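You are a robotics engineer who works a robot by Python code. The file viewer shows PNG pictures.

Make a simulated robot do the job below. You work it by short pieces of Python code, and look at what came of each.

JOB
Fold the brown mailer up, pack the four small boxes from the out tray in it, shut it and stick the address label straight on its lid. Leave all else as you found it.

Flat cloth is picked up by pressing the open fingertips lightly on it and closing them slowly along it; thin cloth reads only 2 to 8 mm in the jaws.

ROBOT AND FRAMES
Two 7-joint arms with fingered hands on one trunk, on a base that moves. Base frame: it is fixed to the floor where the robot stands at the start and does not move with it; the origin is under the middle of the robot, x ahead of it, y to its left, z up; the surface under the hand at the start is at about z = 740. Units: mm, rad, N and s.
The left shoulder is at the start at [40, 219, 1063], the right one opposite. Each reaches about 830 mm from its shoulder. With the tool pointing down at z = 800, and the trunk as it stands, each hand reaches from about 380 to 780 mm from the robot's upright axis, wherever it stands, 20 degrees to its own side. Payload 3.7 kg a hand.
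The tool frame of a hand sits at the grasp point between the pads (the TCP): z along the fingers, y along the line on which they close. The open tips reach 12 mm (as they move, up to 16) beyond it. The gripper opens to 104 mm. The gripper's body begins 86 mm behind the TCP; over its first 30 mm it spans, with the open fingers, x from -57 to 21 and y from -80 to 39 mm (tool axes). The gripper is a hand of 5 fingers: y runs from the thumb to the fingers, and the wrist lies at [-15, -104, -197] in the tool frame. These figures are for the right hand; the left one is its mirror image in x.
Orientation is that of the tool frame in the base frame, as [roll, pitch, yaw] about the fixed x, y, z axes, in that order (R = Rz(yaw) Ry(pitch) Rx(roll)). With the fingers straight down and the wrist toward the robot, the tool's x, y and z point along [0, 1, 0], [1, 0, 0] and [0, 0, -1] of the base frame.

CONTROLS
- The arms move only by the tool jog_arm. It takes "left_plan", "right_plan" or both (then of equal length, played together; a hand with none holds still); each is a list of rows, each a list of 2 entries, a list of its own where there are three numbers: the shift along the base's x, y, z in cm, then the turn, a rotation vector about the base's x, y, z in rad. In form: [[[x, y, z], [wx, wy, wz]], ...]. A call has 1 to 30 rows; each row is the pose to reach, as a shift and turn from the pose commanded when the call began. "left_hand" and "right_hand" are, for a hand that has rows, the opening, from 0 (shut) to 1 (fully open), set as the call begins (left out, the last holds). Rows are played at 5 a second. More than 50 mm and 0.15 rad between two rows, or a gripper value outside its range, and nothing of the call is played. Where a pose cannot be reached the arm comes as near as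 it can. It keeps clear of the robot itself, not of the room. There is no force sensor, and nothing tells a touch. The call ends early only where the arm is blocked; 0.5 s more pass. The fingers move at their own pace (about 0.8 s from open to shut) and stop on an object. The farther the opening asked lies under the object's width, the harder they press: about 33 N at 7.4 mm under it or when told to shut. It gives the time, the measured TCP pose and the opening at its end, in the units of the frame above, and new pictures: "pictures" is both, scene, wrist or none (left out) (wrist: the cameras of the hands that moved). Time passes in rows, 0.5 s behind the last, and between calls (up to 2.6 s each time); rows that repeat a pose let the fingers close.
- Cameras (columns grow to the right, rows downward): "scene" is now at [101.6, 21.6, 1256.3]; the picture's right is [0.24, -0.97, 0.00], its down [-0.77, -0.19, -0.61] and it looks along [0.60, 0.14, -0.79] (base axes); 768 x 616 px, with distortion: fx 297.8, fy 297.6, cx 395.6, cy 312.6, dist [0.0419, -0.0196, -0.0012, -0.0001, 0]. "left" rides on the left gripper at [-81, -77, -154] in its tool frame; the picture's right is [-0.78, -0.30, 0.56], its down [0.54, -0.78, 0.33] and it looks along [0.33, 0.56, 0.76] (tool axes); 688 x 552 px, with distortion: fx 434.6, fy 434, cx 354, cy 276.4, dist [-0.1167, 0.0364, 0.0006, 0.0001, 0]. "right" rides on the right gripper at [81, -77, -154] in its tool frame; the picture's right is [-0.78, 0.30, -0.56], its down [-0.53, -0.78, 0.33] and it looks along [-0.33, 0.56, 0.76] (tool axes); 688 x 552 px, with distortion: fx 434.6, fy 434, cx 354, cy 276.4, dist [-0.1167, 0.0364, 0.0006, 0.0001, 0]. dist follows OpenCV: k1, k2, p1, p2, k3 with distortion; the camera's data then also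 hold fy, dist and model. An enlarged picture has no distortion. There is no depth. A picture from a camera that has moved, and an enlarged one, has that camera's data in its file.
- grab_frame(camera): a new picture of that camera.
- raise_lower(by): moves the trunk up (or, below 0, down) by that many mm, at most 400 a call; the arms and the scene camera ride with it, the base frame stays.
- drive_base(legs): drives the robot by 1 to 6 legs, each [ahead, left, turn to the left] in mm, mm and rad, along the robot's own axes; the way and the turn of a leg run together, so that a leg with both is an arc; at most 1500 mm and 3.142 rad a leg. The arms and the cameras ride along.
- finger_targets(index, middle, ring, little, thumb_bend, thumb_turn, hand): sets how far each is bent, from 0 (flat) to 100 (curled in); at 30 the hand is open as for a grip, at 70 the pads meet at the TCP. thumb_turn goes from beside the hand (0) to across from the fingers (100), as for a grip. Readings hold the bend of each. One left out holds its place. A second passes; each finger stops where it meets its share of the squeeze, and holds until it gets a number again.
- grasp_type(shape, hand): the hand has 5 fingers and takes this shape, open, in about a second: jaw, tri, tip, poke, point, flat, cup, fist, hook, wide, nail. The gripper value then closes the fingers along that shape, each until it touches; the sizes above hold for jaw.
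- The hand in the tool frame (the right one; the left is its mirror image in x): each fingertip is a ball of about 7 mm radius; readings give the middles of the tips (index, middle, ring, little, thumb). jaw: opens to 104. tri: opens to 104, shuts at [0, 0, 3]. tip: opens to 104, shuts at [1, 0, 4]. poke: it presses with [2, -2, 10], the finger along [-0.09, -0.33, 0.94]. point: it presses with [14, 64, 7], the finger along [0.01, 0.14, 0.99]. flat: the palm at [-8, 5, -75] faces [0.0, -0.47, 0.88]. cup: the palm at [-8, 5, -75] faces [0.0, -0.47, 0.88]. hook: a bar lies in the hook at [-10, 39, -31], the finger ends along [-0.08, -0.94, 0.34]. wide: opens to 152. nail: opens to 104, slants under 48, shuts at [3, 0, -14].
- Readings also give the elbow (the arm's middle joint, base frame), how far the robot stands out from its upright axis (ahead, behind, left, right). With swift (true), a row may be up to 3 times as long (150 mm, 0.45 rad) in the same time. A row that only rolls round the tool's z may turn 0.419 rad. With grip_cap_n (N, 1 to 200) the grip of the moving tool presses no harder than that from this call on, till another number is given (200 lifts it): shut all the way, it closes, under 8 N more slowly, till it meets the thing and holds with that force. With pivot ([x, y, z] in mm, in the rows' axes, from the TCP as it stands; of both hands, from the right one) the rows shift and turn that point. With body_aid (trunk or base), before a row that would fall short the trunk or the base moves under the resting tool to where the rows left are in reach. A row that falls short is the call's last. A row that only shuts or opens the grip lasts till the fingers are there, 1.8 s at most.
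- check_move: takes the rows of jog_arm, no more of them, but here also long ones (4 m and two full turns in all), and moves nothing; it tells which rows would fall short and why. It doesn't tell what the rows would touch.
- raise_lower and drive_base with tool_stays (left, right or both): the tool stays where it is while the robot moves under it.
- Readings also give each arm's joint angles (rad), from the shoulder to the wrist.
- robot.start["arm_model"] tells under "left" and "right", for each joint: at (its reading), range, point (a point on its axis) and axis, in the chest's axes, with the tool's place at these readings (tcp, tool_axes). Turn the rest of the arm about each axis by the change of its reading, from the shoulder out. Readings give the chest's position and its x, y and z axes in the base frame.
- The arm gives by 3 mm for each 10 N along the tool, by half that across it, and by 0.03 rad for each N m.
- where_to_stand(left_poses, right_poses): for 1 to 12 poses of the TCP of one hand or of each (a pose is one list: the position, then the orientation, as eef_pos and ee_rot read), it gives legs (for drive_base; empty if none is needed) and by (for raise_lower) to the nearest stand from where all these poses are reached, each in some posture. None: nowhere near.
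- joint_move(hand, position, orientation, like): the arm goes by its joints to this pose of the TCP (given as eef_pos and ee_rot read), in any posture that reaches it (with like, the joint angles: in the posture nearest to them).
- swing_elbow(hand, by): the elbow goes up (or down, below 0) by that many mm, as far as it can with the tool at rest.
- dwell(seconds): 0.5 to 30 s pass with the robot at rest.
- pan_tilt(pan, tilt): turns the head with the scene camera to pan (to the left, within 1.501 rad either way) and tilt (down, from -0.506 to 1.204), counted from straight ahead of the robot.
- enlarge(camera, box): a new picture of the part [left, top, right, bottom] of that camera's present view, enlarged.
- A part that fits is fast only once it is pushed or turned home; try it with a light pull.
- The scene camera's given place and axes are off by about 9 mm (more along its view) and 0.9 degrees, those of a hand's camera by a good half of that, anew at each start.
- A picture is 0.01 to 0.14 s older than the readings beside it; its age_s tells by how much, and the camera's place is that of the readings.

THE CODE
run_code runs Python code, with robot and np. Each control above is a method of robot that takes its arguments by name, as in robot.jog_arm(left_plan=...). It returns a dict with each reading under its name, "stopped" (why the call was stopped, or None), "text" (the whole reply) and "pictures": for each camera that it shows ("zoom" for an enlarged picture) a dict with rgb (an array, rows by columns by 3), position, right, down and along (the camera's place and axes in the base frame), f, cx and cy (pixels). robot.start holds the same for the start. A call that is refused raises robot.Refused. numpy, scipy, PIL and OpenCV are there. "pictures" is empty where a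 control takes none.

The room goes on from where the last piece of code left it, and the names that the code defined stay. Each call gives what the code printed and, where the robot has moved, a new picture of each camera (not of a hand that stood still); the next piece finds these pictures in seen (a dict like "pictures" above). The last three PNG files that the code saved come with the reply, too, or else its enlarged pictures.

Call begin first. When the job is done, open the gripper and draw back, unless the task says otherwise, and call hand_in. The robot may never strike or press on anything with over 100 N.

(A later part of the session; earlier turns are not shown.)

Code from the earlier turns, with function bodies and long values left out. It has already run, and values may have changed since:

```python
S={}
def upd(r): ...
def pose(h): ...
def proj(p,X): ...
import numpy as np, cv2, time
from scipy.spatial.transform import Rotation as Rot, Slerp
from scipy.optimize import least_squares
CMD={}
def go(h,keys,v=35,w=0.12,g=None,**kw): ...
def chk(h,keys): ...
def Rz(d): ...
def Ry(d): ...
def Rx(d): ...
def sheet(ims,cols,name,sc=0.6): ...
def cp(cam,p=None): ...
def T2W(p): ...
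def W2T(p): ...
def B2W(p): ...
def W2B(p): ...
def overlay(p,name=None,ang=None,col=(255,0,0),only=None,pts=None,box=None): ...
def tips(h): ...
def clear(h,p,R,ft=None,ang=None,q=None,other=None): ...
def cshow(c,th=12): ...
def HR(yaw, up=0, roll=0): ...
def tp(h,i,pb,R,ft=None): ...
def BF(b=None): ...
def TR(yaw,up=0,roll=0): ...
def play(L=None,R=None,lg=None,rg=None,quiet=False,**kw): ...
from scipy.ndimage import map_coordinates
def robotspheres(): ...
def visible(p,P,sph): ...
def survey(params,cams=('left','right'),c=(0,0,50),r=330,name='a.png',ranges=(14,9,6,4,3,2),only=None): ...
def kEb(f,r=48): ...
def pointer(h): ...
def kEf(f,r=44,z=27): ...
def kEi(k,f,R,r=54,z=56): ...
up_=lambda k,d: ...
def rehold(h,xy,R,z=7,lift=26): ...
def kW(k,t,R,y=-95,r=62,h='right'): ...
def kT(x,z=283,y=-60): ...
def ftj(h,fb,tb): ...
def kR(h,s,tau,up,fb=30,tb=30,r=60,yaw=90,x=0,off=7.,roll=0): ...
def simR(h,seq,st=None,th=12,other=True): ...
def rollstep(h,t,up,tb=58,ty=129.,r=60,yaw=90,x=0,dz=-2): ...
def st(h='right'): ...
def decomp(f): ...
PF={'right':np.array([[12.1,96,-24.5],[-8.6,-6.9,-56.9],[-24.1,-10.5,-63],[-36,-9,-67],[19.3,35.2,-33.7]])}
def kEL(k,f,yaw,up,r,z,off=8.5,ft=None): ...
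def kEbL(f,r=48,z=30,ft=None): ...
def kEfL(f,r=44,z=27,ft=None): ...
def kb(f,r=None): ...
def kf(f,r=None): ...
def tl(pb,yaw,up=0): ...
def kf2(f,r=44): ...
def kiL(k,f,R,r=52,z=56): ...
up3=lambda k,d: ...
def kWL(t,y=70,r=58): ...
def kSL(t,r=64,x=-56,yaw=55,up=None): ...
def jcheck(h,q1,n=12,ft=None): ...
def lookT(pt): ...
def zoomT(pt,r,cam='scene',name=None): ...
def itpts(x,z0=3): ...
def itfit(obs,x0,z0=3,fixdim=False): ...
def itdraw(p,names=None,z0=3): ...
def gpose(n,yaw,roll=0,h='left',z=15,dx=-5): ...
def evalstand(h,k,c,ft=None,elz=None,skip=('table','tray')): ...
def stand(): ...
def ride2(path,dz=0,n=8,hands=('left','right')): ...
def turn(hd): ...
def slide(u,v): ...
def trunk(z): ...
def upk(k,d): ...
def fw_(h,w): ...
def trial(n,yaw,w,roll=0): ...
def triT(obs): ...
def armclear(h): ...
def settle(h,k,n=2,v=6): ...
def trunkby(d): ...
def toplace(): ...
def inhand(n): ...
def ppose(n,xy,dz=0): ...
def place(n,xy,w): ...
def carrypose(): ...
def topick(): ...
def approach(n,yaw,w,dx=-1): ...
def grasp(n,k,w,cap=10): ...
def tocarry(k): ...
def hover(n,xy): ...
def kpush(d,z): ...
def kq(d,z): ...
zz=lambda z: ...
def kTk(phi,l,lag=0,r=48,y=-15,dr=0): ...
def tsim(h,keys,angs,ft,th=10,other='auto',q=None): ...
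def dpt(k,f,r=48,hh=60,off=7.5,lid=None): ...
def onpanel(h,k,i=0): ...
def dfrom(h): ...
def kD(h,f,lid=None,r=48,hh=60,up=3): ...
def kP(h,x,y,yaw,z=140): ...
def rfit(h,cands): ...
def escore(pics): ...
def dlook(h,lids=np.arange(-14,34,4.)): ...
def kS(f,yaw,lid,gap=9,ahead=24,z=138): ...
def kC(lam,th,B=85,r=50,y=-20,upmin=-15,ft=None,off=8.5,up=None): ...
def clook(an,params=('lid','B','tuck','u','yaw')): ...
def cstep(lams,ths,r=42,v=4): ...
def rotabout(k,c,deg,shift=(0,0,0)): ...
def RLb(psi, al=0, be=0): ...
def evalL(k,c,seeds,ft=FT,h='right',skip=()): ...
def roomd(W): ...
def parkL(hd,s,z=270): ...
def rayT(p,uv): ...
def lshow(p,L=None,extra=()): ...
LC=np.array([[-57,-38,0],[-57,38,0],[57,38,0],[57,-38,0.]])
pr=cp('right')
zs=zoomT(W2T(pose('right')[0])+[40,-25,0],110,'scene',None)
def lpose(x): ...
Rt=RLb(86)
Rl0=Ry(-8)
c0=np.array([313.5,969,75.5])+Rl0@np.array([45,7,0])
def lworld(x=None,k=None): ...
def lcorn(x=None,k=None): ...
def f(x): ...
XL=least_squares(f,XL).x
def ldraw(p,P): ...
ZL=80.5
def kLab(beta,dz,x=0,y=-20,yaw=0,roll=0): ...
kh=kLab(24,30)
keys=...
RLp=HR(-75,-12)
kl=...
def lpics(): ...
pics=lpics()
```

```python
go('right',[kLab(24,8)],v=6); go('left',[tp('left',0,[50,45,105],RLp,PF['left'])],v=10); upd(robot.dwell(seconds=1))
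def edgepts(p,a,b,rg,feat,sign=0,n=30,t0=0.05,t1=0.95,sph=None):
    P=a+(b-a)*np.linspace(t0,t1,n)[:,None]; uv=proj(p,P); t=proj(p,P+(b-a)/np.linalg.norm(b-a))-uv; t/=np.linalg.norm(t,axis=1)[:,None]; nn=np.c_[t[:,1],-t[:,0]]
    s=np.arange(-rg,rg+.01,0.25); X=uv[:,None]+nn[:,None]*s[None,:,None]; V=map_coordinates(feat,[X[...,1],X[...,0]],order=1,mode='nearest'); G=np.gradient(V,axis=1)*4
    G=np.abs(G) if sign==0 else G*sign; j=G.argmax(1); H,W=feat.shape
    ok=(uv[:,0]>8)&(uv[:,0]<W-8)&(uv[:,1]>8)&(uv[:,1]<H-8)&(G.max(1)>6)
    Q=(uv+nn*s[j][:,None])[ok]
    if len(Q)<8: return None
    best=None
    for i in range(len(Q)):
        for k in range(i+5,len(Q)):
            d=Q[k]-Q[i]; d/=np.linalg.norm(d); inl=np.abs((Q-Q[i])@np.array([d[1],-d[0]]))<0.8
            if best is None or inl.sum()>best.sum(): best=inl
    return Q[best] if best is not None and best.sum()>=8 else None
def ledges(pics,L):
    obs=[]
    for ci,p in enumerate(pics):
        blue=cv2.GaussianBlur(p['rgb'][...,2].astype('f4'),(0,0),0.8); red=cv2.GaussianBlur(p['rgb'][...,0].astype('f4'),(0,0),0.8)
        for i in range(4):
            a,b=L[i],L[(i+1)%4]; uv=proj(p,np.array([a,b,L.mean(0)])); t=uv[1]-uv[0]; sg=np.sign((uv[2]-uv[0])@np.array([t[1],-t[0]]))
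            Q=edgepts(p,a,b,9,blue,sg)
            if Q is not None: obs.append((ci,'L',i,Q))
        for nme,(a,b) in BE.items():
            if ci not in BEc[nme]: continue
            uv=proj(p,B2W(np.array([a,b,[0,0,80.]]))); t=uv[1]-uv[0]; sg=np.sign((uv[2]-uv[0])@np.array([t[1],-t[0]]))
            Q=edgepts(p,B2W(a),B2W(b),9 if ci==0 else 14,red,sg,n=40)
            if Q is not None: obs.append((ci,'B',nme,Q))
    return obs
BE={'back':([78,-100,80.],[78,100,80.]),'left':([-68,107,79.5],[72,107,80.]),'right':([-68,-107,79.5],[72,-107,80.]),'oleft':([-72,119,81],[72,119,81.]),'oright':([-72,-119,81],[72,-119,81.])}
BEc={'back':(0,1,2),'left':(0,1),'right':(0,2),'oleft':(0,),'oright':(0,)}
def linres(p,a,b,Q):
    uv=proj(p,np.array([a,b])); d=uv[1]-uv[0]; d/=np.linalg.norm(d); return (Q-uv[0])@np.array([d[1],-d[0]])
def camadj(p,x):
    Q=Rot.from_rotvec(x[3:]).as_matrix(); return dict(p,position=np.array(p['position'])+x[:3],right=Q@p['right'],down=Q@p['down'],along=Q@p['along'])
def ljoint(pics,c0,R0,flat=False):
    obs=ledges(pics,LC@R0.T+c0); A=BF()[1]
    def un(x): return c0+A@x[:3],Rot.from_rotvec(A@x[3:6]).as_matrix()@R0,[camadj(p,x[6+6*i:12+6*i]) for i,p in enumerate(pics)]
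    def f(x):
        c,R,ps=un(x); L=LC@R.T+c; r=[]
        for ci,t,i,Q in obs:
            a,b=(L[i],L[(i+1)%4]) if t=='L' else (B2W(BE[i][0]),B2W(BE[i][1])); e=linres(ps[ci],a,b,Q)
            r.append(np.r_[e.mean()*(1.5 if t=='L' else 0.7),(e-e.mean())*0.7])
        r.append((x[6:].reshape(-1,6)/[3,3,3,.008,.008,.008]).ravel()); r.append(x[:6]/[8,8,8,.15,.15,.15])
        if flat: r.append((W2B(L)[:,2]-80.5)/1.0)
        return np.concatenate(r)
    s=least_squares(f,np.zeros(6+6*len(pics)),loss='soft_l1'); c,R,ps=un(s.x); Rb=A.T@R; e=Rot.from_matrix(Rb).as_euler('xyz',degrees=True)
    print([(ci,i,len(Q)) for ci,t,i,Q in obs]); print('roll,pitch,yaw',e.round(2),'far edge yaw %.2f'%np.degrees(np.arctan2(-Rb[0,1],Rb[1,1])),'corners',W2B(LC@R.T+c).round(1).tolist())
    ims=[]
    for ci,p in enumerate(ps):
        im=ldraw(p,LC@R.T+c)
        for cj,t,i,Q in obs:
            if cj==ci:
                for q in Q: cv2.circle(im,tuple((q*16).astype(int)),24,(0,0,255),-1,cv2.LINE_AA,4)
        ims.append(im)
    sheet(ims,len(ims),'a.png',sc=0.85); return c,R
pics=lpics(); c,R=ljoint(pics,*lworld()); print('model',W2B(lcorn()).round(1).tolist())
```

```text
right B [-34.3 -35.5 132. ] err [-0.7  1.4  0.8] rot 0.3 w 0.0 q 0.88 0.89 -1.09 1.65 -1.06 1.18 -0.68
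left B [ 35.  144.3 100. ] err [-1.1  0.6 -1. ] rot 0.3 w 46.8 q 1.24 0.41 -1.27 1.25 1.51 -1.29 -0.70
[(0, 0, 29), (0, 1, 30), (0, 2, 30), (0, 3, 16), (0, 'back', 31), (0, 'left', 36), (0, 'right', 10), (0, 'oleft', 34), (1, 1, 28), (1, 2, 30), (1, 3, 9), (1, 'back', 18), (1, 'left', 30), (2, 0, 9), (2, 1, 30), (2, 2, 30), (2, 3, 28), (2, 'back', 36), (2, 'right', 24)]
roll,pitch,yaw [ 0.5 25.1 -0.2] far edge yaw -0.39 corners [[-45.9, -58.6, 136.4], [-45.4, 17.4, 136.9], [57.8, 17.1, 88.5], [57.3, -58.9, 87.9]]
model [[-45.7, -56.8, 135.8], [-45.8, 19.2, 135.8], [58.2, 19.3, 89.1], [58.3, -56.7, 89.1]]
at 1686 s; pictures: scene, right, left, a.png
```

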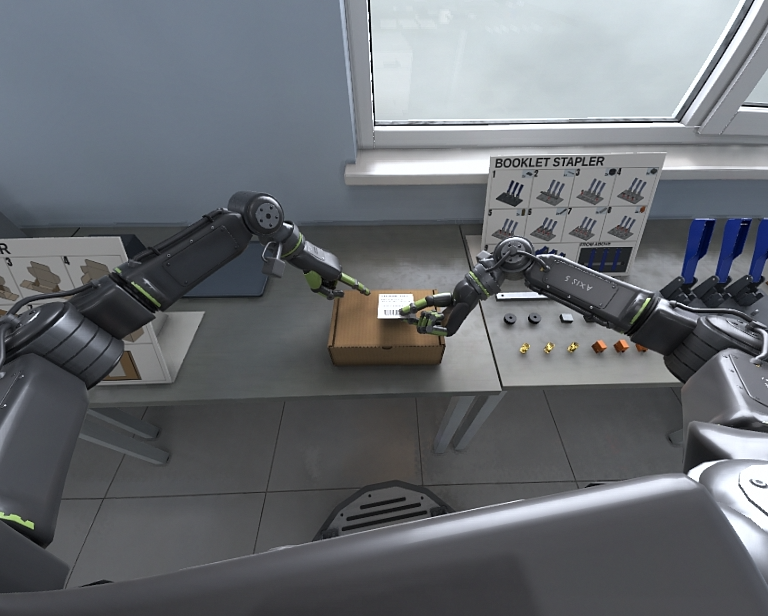

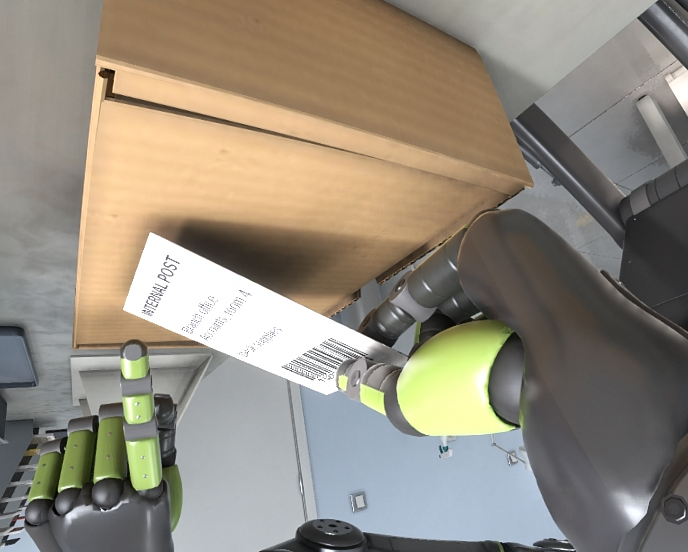

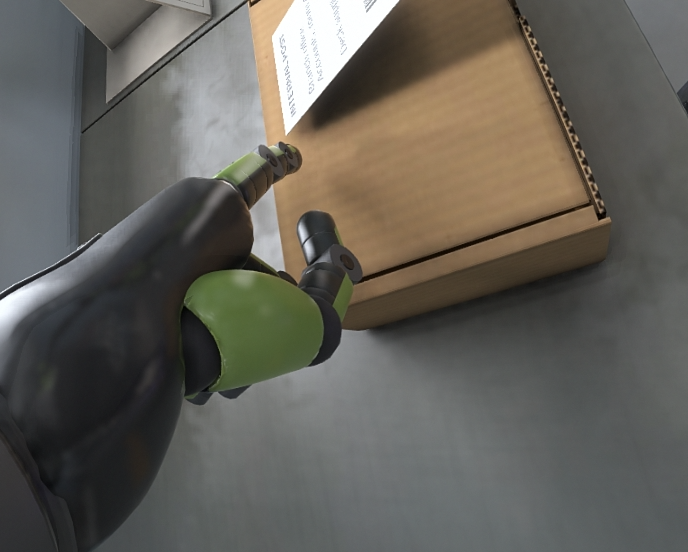

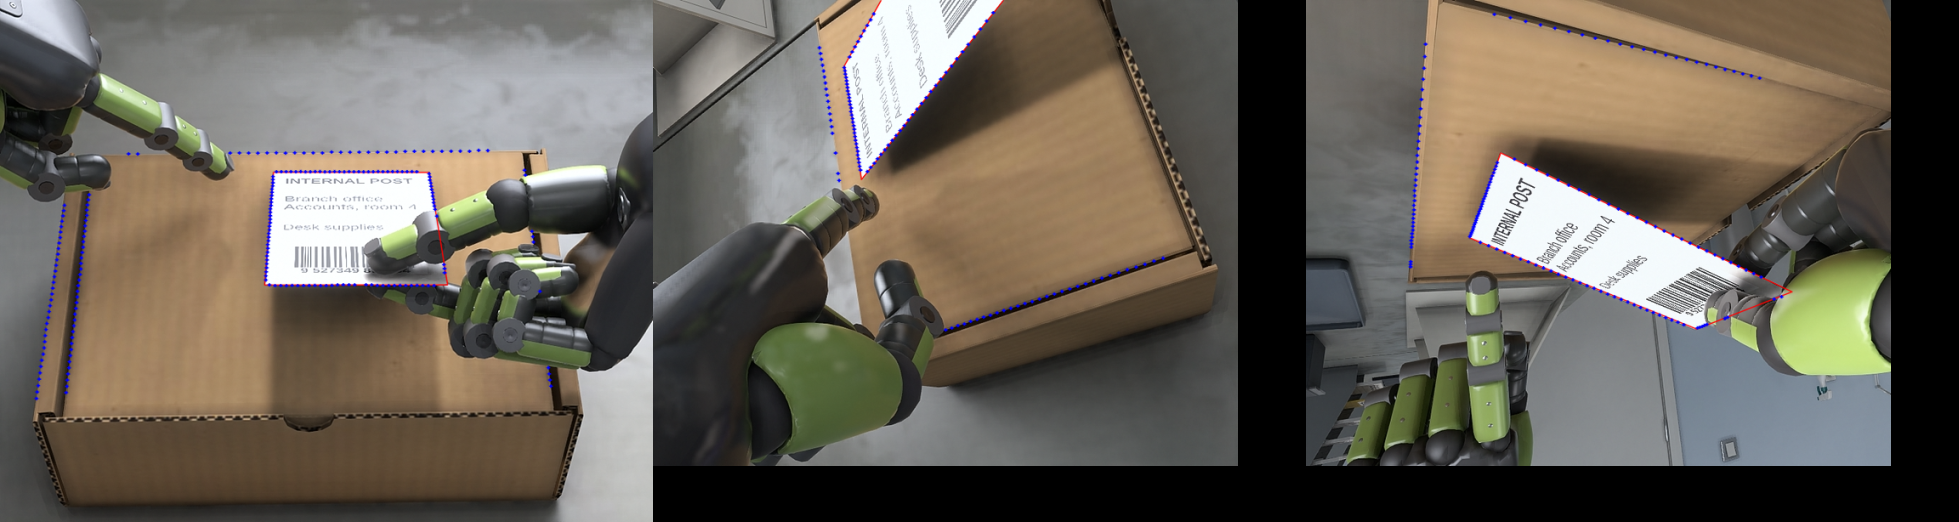

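```python
p,Rh=pose('right'); XL=np.r_[Rh.T@(c-p),Rot.from_matrix(Rh.T@R).as_rotvec()]
err=pose('right')[0]-CMD['right'][0]
k=kLab(24,-0.5,x=1,y=-20); k=(k[0]-err,k[1]); print(W2B(k[0]).round(1),cshow(clear('right',k[0],k[1]),15))
go('right',[upk(k,4)],v=3,quiet=True); go('right',[k],v=1.5)
go('left',[tp('left',0,[57,-20,106],RLp,PF['left'])],v=8); upd(robot.dwell(seconds=1))
pics=lpics(); c,R=ljoint(pics,*lworld()); print('model',W2B(lcorn()).round(1).tolist(),W2B(tips('left'))[0].round(1),S['left_fingertips'][0])
```

```text
[-31.9 -36.3 121.2] TR:10(index) IR:10(index) SR:10(index) lid:10(middle) dR:11(index) tuck:13(middle) eFR:14(index)
right B [-33.  -33.2 123.1] err [-1.1  3.   1.9] rot 0.4 w 0.0 q 0.87 0.88 -1.10 1.64 -1.07 1.18 -0.70
left B [ 43.   79.4 101.5] err [-0.1  0.6 -0.5] rot 0.3 w 46.8 q 1.26 0.26 -1.28 1.18 1.46 -1.28 -0.62
[(0, 0, 30), (0, 1, 30), (0, 2, 30), (0, 3, 19), (0, 'back', 23), (0, 'left', 40), (0, 'right', 12), (0, 'oleft', 35), (1, 0, 24), (1, 1, 27), (1, 2, 23), (1, 3, 22), (1, 'back', 11), (1, 'left', 40), (2, 0, 10), (2, 1, 27), (2, 2, 30), (2, 3, 29), (2, 'back', 37), (2, 'right', 22)]
roll,pitch,yaw [ 0.3 23.6  0. ] far edge yaw -0.11 corners [[-45.9, -58.3, 127.5], [-45.8, 17.7, 127.8], [58.7, 17.7, 82.2], [58.5, -58.3, 81.8]]
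model [[-44.4, -56.3, 127.4], [-44.6, 19.7, 127.4], [59.3, 20.0, 80.6], [59.5, -56.0, 80.5]] [ 55.8 -19.3 107.4] [-11.8, 95.8, -26.3]
at 1691 s; pictures: scene, right, left, a.png
```

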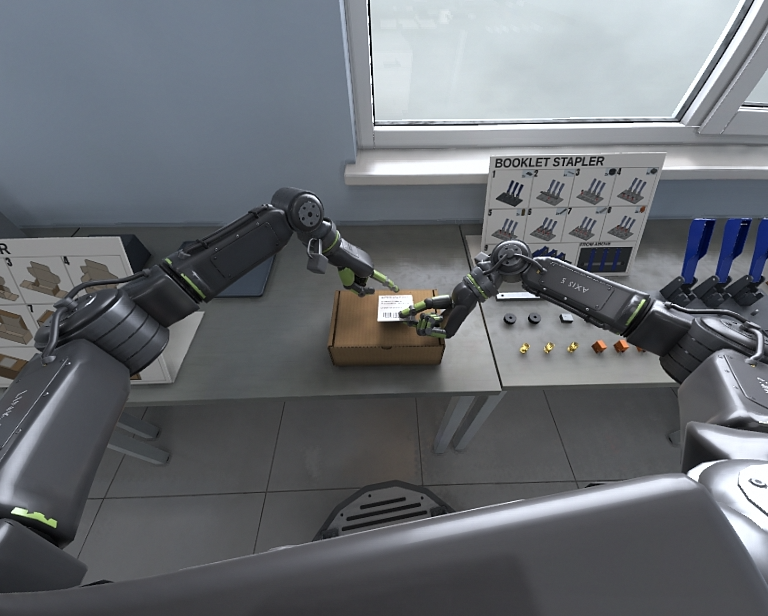

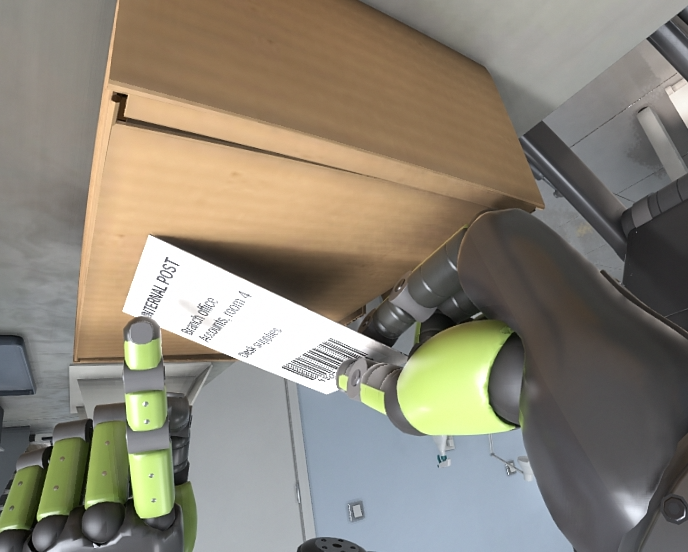

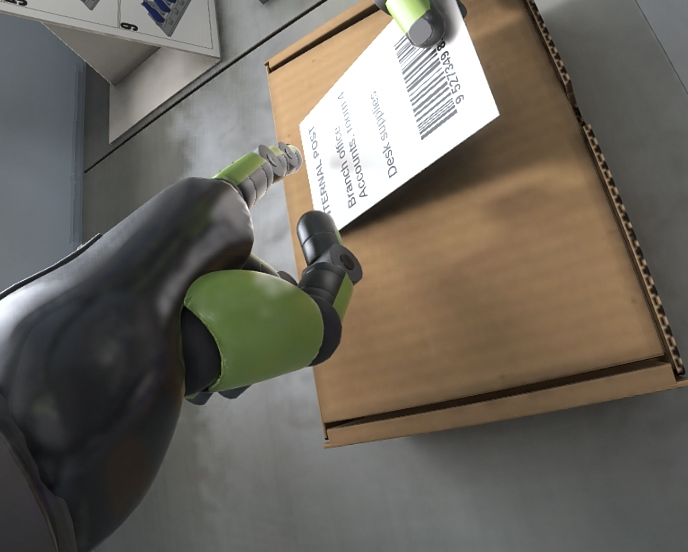

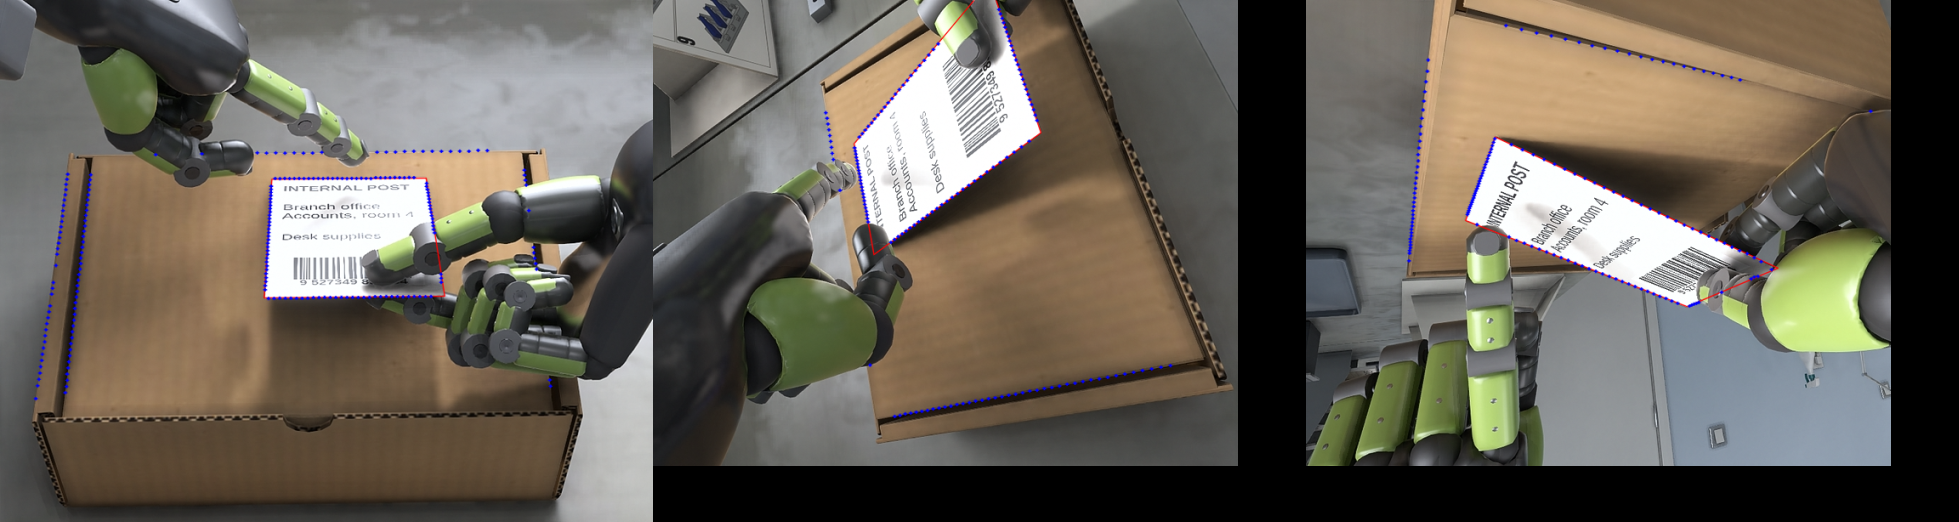

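```python
def lstep(d):
    go('left',[(CMD['left'][0]+BF()[1]@np.array(d,float),CMD['left'][1])],v=3,quiet=True)
    print('cmd tip',W2B(CMD['left'][0]+CMD['left'][1]@PF['left'][0]).round(1),'tip',W2B(tips('left'))[0].round(1),S['left_fingertips'][0],'err',((pose('left')[0]-CMD['left'][0])@BF()[1]).round(1))
lstep([-1,0,-10]); ims=[]
for i in range(4):
    lstep([0,0,-2]); ims.append(zoomT(W2T(B2W([54,-20,88])),22,'right',None)['rgb'])
print(armclear('left')); sheet(ims,4,'a.png',sc=0.65)
```

```text
cmd tip [ 56. -20.  96.] tip [ 55.4 -19.9  96.5] [-11.8, 95.8, -26.3] err [-0.9  0.2 -0.9]
cmd tip [ 56. -20.  94.] tip [ 55.  -18.1  94.6] [-11.8, 95.8, -26.3] err [-1.3  2.  -1. ]
cmd tip [ 56. -20.  92.] tip [ 57.1 -20.   92.2] [-11.8, 95.8, -26.3] err [ 0.8  0.1 -1.4]
cmd tip [ 56. -20.  90.] tip [ 56.6 -20.   89.7] [-12.1, 95.6, -24.0] err [ 0.7 -0.5 -0.1]
cmd tip [ 56. -20.  88.] tip [ 56.8 -21.8  90.7] [-12.5, 97.9, -27.3] err [ 0.3  0.6 -0.3]
lid:2(index) B:15(index)
at 1695 s; pictures: scene, left, a.png
```

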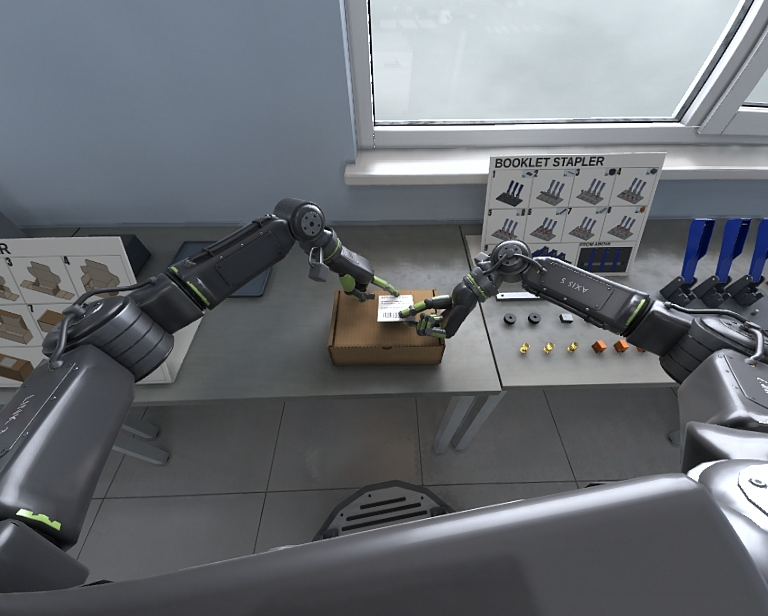

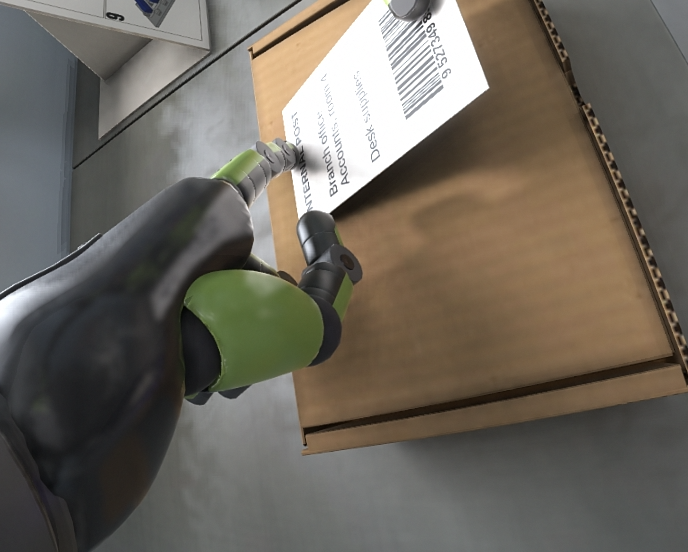

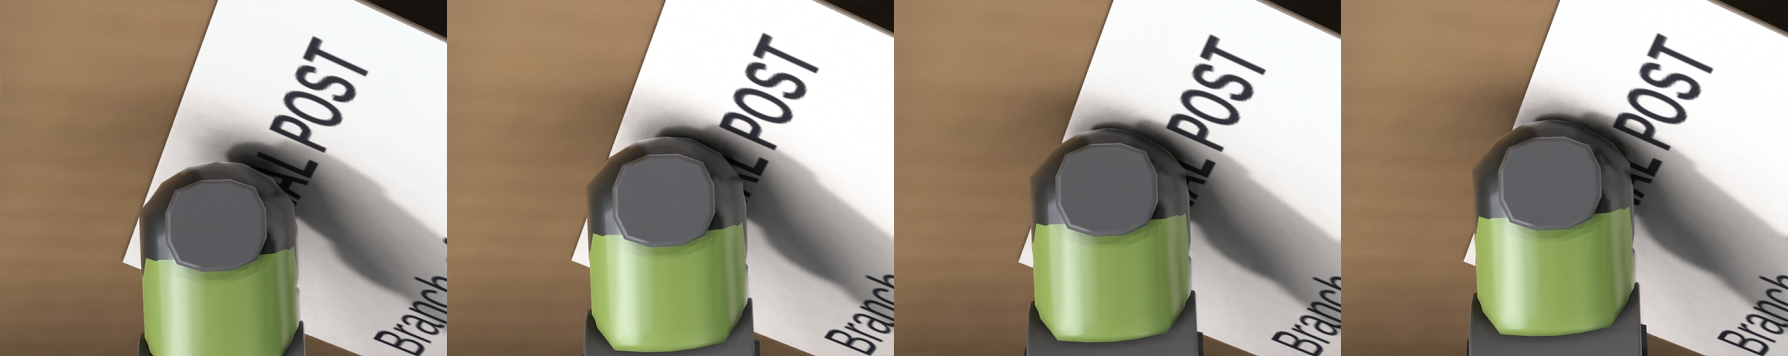

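```python
lstep([0,0,-1.5])
play(R=[CMD['right']]*3,rg=0.05,quiet=True); play(R=[CMD['right']]*3,rg=0.11,quiet=True); upd(robot.dwell(seconds=0.5))
print(W2B(tips('right'))[[0,4]].round(1),S['right_grip_width'],armclear('right'))
Rg=BF()[1]@Ry(20.5); cg=B2W([58.6,-20.3,82])-Rg@np.array([57,0,0])
pics=lpics(); c,R=ljoint(pics,cg,Rg)
```

```text
cmd tip [ 56.  -20.   86.5] tip [ 57.3 -20.9  89.8] [-11.5, 96.3, -24.8] err [ 0.3 -0.8  2. ]
[[-38.8 -30.  111.8]
 [-25.1 -29.  135.1]] 9.0 lid:9(index) IR:12(index) TR:12(index) dR:12(index) SR:12(palm) tuck:13(middle) F:15(middle) eFR:16(index)
[(0, 0, 19), (0, 1, 16), (0, 3, 12), (0, 'back', 21), (0, 'left', 40), (0, 'right', 11), (0, 'oleft', 26), (1, 1, 26), (1, 3, 18), (1, 'back', 13), (1, 'left', 40), (2, 0, 11), (2, 1, 26), (2, 2, 9), (2, 3, 14), (2, 'back', 37), (2, 'right', 21)]
roll,pitch,yaw [ 0.5 23.5 -3. ] far edge yaw -3.16 corners [[-52.9, -58.6, 123.2], [-48.7, 17.3, 123.8], [55.7, 11.8, 78.4], [51.5, -64.0, 77.8]]
at 1699 s; pictures: scene, right, a.png
```

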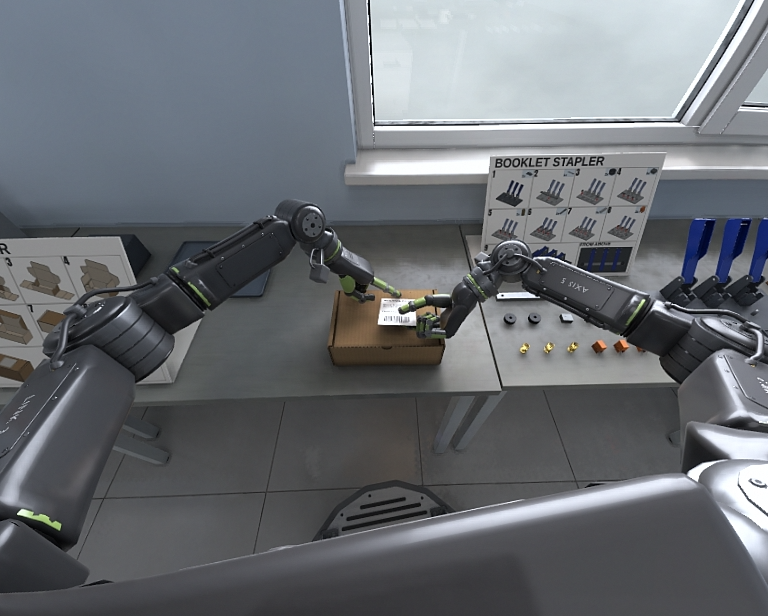

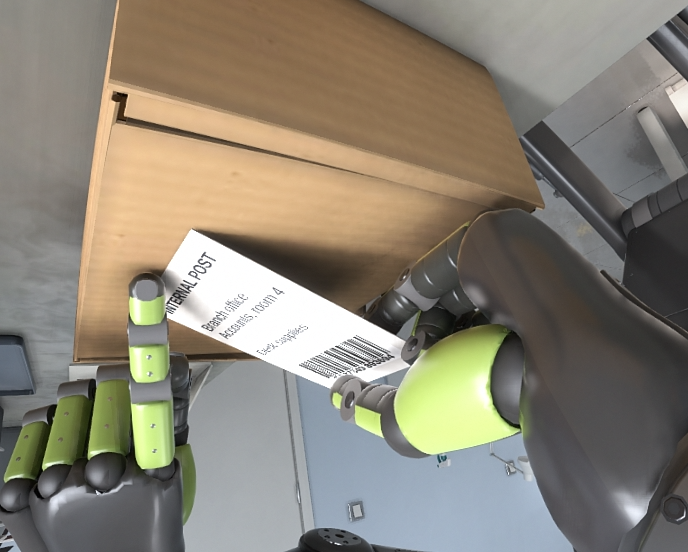

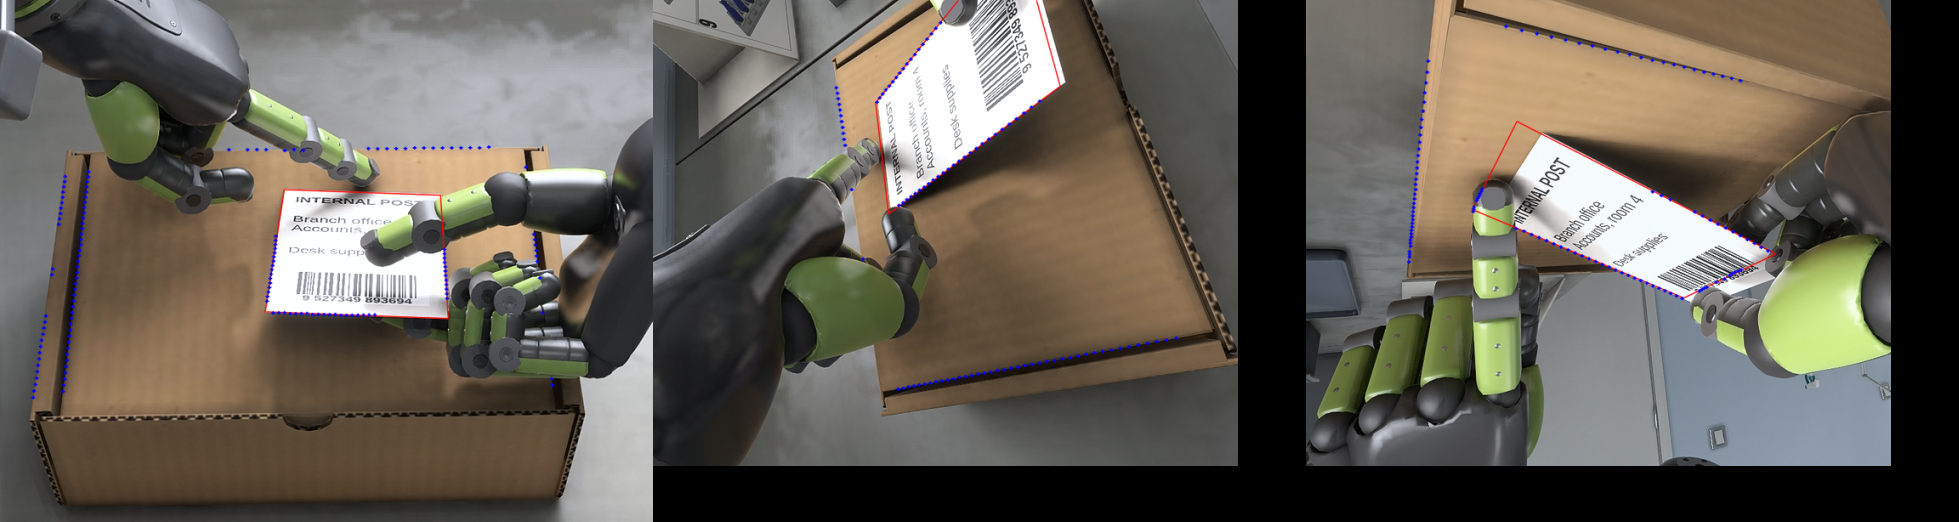

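```python
lstep([0,0,10])
play(R=[CMD['right']]*5,rg=0.0,grip_cap_n=4,quiet=True); upd(robot.dwell(seconds=1.5))
go('right',[upk(CMD['right'],5)],v=2,quiet=True); lstep([0,25,8]); upd(robot.dwell(seconds=0.5))
pics=lpics()
sheet([p['rgb'] for p in pics],3,'a.png',sc=0.85); print(np.array(S['right_fingertips'])[[0,4]].tolist())
```

```text
cmd tip [ 56.  -20.   96.5] tip [ 55.6 -20.8  94.9] [-11.3, 96.6, -23.9] err [-1.2 -0.6 -0.9]
cmd tip [ 56.    5.  104.5] tip [ 55.6   4.4 104. ] [-11.3, 96.6, -23.9] err [-1.2 -0.4  0.2]
[[1.9, 4.9, 3.6], [-0.4, -7.2, 3.5]]
at 1707 s; pictures: scene, right, left, a.png
```

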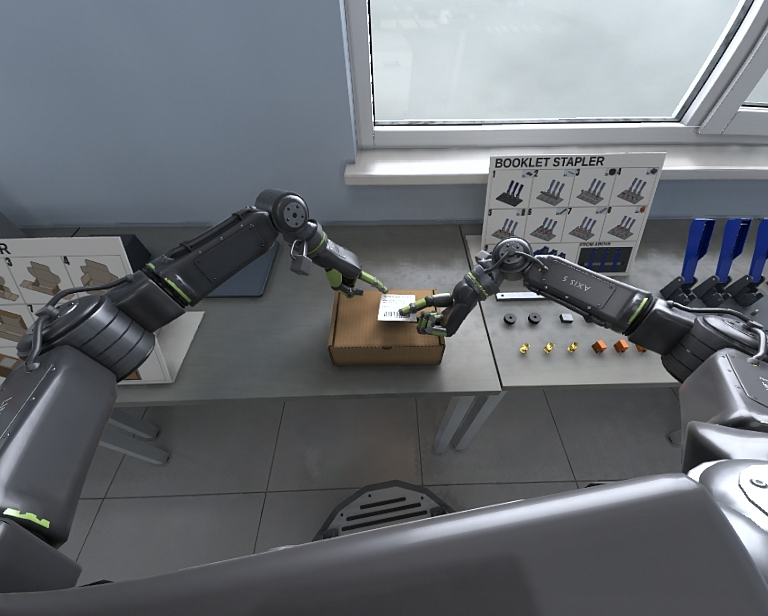

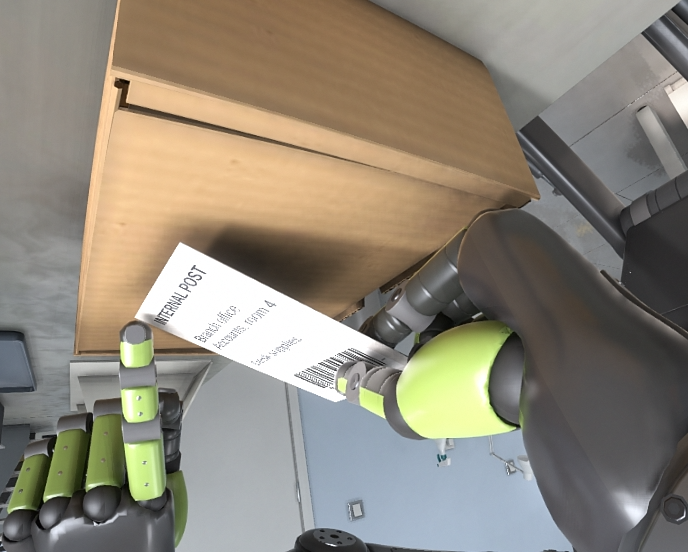

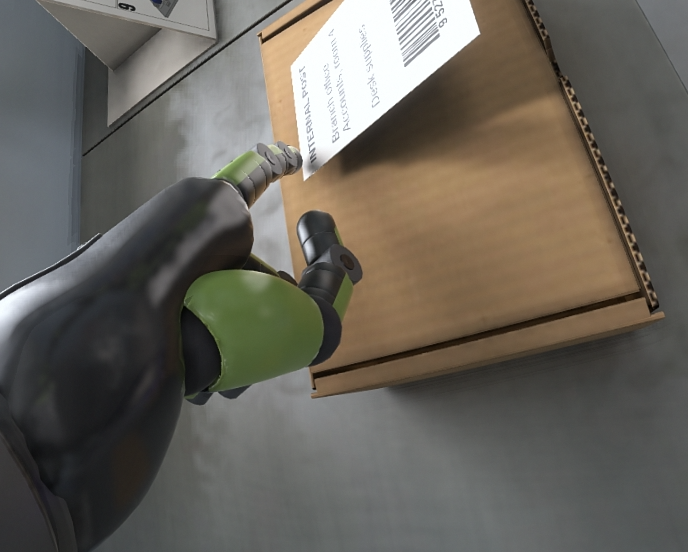

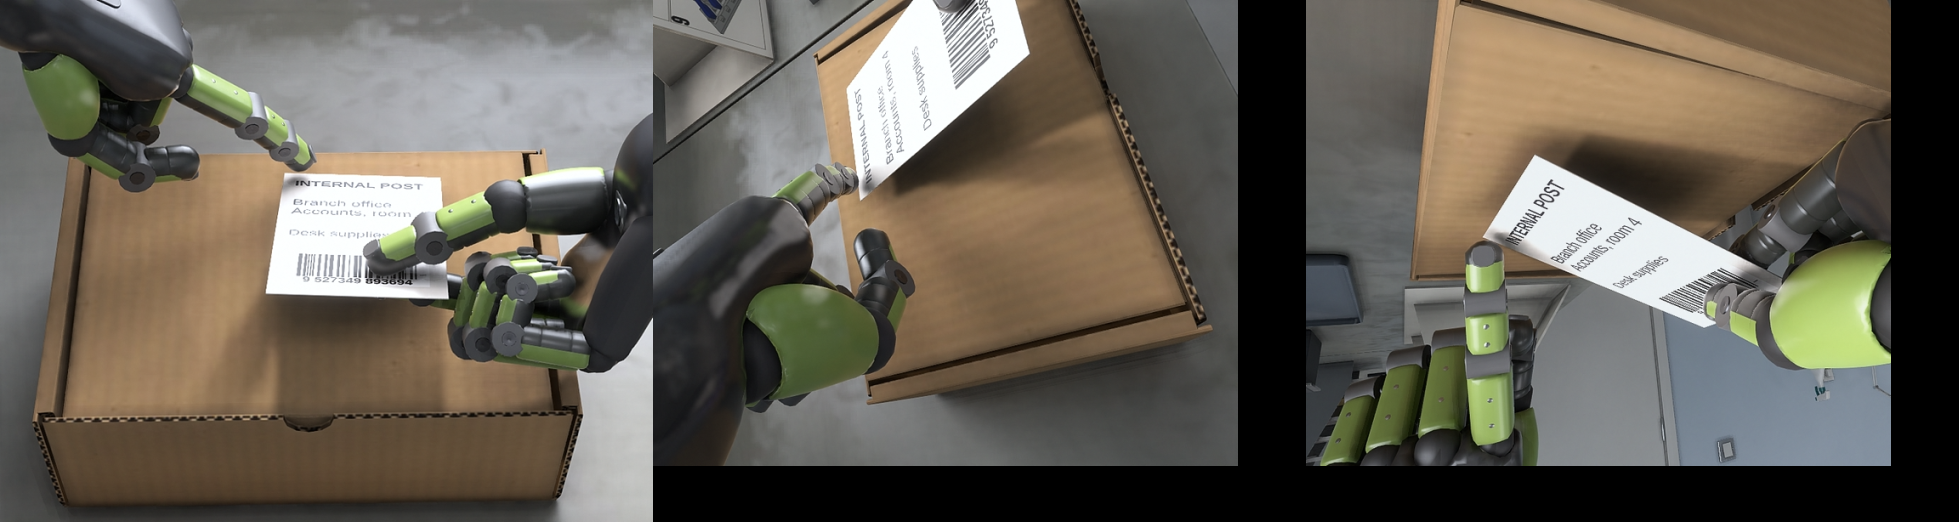

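```python
def lguess(pics,obs,c0,R0):
    def un(x): return c0+x[:3],Rot.from_rotvec(x[3:]).as_matrix()@R0
    def f(x):
        c,R=un(x); L=LC@R.T+c; return np.concatenate([proj(pics[ci],L[i])[0]-np.array(uv) for ci,i,uv in obs])
    return un(least_squares(f,np.zeros(6)).x)
s=0.85
obs=[(0,2,(284/s,173/s)),(0,3,(440/s,177/s)),(0,1,(266/s,293/s)),(0,0,(449/s,299/s)),(2,3,(229/s,155/s)),(2,2,(177/s,237/s)),(2,1,(403/s,327/s)),(1,3,(195/s,90/s)),(1,2,(207/s,200/s)),(1,1,(377/s,53/s))]
c,R=lguess(pics,obs,*lworld()); c,R=ljoint(pics,c,R)
p,Rh=pose('right'); XL=np.r_[Rh.T@(c-p),Rot.from_matrix(Rh.T@R).as_rotvec()]
print('tips in label',((tips('right')[[0,4]]-c)@R).round(1))
for b in (18,20,22,24):
    k=kLab(b,1.5,x=1); print(b,W2B(k[0]).round(),cshow(clear('right',k[0],k[1]),15))
```

```text
[(0, 0, 30), (0, 1, 30), (0, 2, 30), (0, 3, 15), (0, 'back', 23), (0, 'left', 40), (0, 'right', 9), (0, 'oleft', 34), (1, 1, 28), (1, 2, 30), (1, 3, 15), (1, 'back', 16), (1, 'left', 40), (2, 0, 8), (2, 1, 27), (2, 2, 30), (2, 3, 28), (2, 'back', 38), (2, 'right', 23)]
roll,pitch,yaw [-0.  23.6 -3.2] far edge yaw -3.20 corners [[-55.2, -58.5, 138.1], [-50.9, 17.4, 138.1], [53.4, 11.6, 92.5], [49.2, -64.3, 92.5]]
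tips in label [[-31.9 -10.4  -6. ]
 [-32.9  -9.4   6.2]]
18 [-26. -34. 109.] lid:-4(middle) TR:-2(index) IR:-2(index) SR:-2(palm) dR:-1(index) eFR:3(index) tuck:12(ring) F:15(ring)
20 [-25. -34. 112.] lid:-0(middle) TR:1(index) IR:1(index) SR:1(palm) dR:2(index) eFR:6(index) tuck:15(middle)
22 [-24. -34. 115.] lid:4(middle) TR:4(index) IR:4(index) SR:4(palm) dR:5(index) eFR:10(index)
24 [-23. -34. 118.] TR:7(index) IR:7(index) SR:7(palm) lid:7(middle) dR:8(index) eFR:13(index)
at 1707 s; pictures: a.png
```

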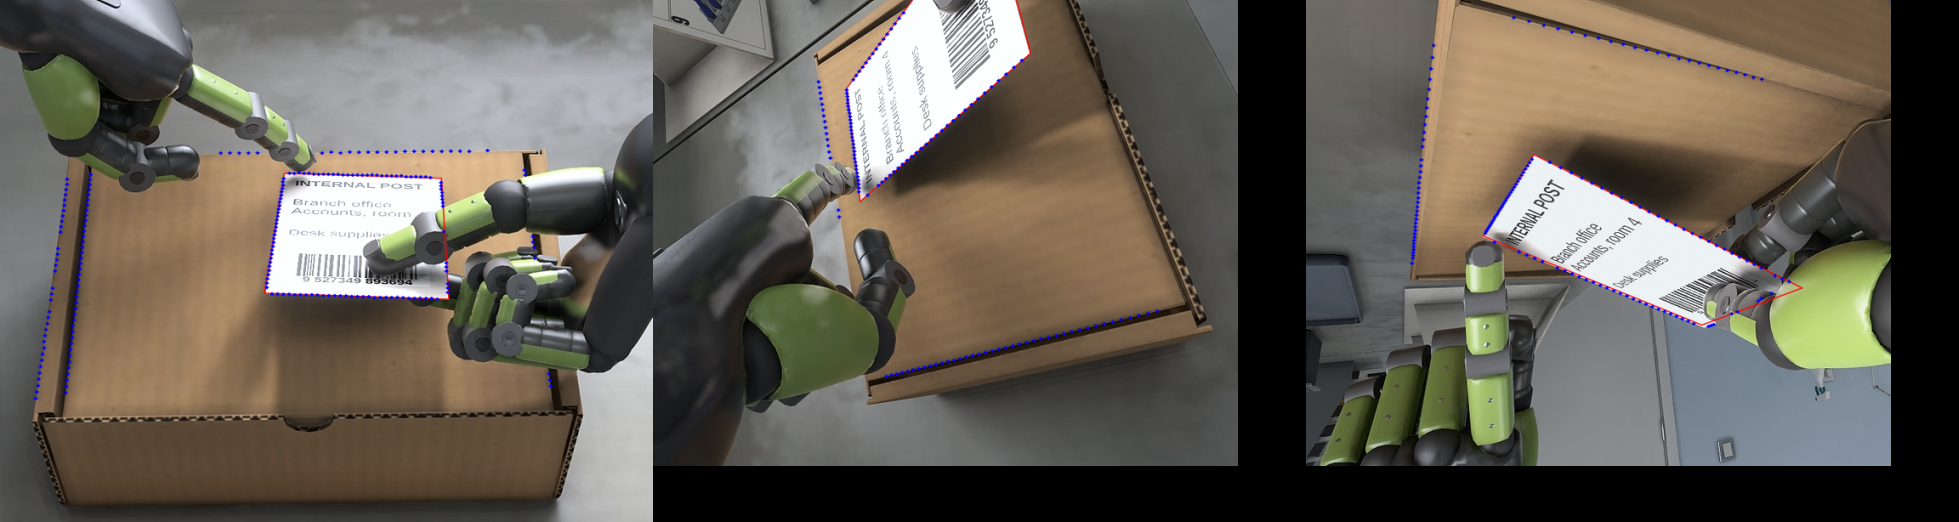

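```python
lstep([0,25,5])
err=pose('right')[0]-CMD['right'][0]
k=kLab(24,1.5,x=4,y=-20); k=(k[0]-err,k[1])
go('right',[upk(k,8)],v=4,w=0.03,quiet=True); go('right',[upk(k,-1)],v=2); upd(robot.dwell(seconds=0.5))
pics=lpics(); c,R=ljoint(pics,*lworld()); c,R=ljoint(pics,c,R)
play(R=[CMD['right']]*3,rg=0.05,quiet=True); play(R=[CMD['right']]*3,rg=0.10,quiet=True); upd(robot.dwell(seconds=0.5))
print(W2B(tips('right'))[[0,4]].round(1),S['right_grip_width'],armclear('right'))
pics=lpics(); far=c+R@np.array([57,0,0]); Rg=BF()[1]@Ry(20); c,R=ljoint(pics,far-Rg@np.array([58,0,0]),Rg); c,R=ljoint(pics,c,R)
```

```text
cmd tip [ 56.   30.  109.5] tip [ 56.   29.9 107.2] [-11.3, 96.6, -23.9] err [-1.   0.1 -1.3]
right B [-19.6 -34.  117.3] err [-0.4  0.7  1.8] rot 0.3 w 0.2 q 0.93 0.82 -1.13 1.52 -1.04 1.25 -0.78
[(0, 0, 30), (0, 1, 30), (0, 2, 14), (0, 3, 16), (0, 'back', 25), (0, 'left', 38), (0, 'oleft', 38), (1, 1, 30), (1, 2, 17), (1, 3, 16), (1, 'back', 13), (1, 'left', 37), (2, 1, 17), (2, 3, 26), (2, 'back', 9), (2, 'right', 21)]
roll,pitch,yaw [ 4.1 21.5 -1.4] far edge yaw -2.88 corners [[-41.3, -57.9, 122.7], [-37.5, 17.9, 127.8], [68.5, 15.3, 86.0], [64.7, -60.5, 80.9]]
[(0, 0, 30), (0, 1, 30), (0, 2, 30), (0, 3, 16), (0, 'back', 25), (0, 'left', 38), (0, 'oleft', 38), (1, 1, 29), (1, 2, 28), (1, 3, 16), (1, 'back', 13), (1, 'left', 37), (2, 0, 8), (2, 1, 30), (2, 2, 30), (2, 3, 27), (2, 'back', 9), (2, 'right', 21)]
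roll,pitch,yaw [ 4.2 21.5 -1.4] far edge yaw -2.98 corners [[-41.6, -57.6, 123.0], [-37.7, 18.2, 128.2], [68.4, 15.5, 86.4], [64.4, -60.2, 81.2]]
[[-24.1 -30.  106.7]
 [-13.9 -29.1 128.8]] 9.6 lid:3(middle) TR:6(index) IR:6(index) SR:6(palm) dR:7(index) eFR:12(index) tuck:18(middle)
[(0, 0, 28), (0, 1, 30), (0, 2, 30), (0, 3, 12), (0, 'back', 28), (0, 'left', 38), (0, 'right', 10), (0, 'oleft', 37), (1, 2, 28), (1, 'back', 17), (1, 'left', 37), (2, 0, 16), (2, 1, 29), (2, 2, 30), (2, 3, 25), (2, 'back', 9), (2, 'right', 21)]
roll,pitch,yaw [ 0.  20.3 -1.8] far edge yaw -1.82 corners [[-43.1, -56.1, 120.6], [-40.7, 19.8, 120.7], [66.2, 16.4, 81.2], [63.7, -59.5, 81.1]]
[(0, 0, 30), (0, 1, 30), (0, 2, 30), (0, 3, 15), (0, 'back', 28), (0, 'left', 38), (0, 'right', 10), (0, 'oleft', 37), (1, 0, 9), (1, 1, 30), (1, 2, 27), (1, 3, 17), (1, 'back', 17), (1, 'left', 37), (2, 0, 16), (2, 1, 30), (2, 2, 30), (2, 3, 26), (2, 'back', 9), (2, 'right', 21)]
roll,pitch,yaw [-0.  20.2 -2. ] far edge yaw -1.95 corners [[-43.2, -56.0, 120.6], [-40.6, 19.9, 120.6], [66.3, 16.3, 81.1], [63.7, -59.7, 81.2]]
at 1715 s; pictures: scene, right, left, a.png
```

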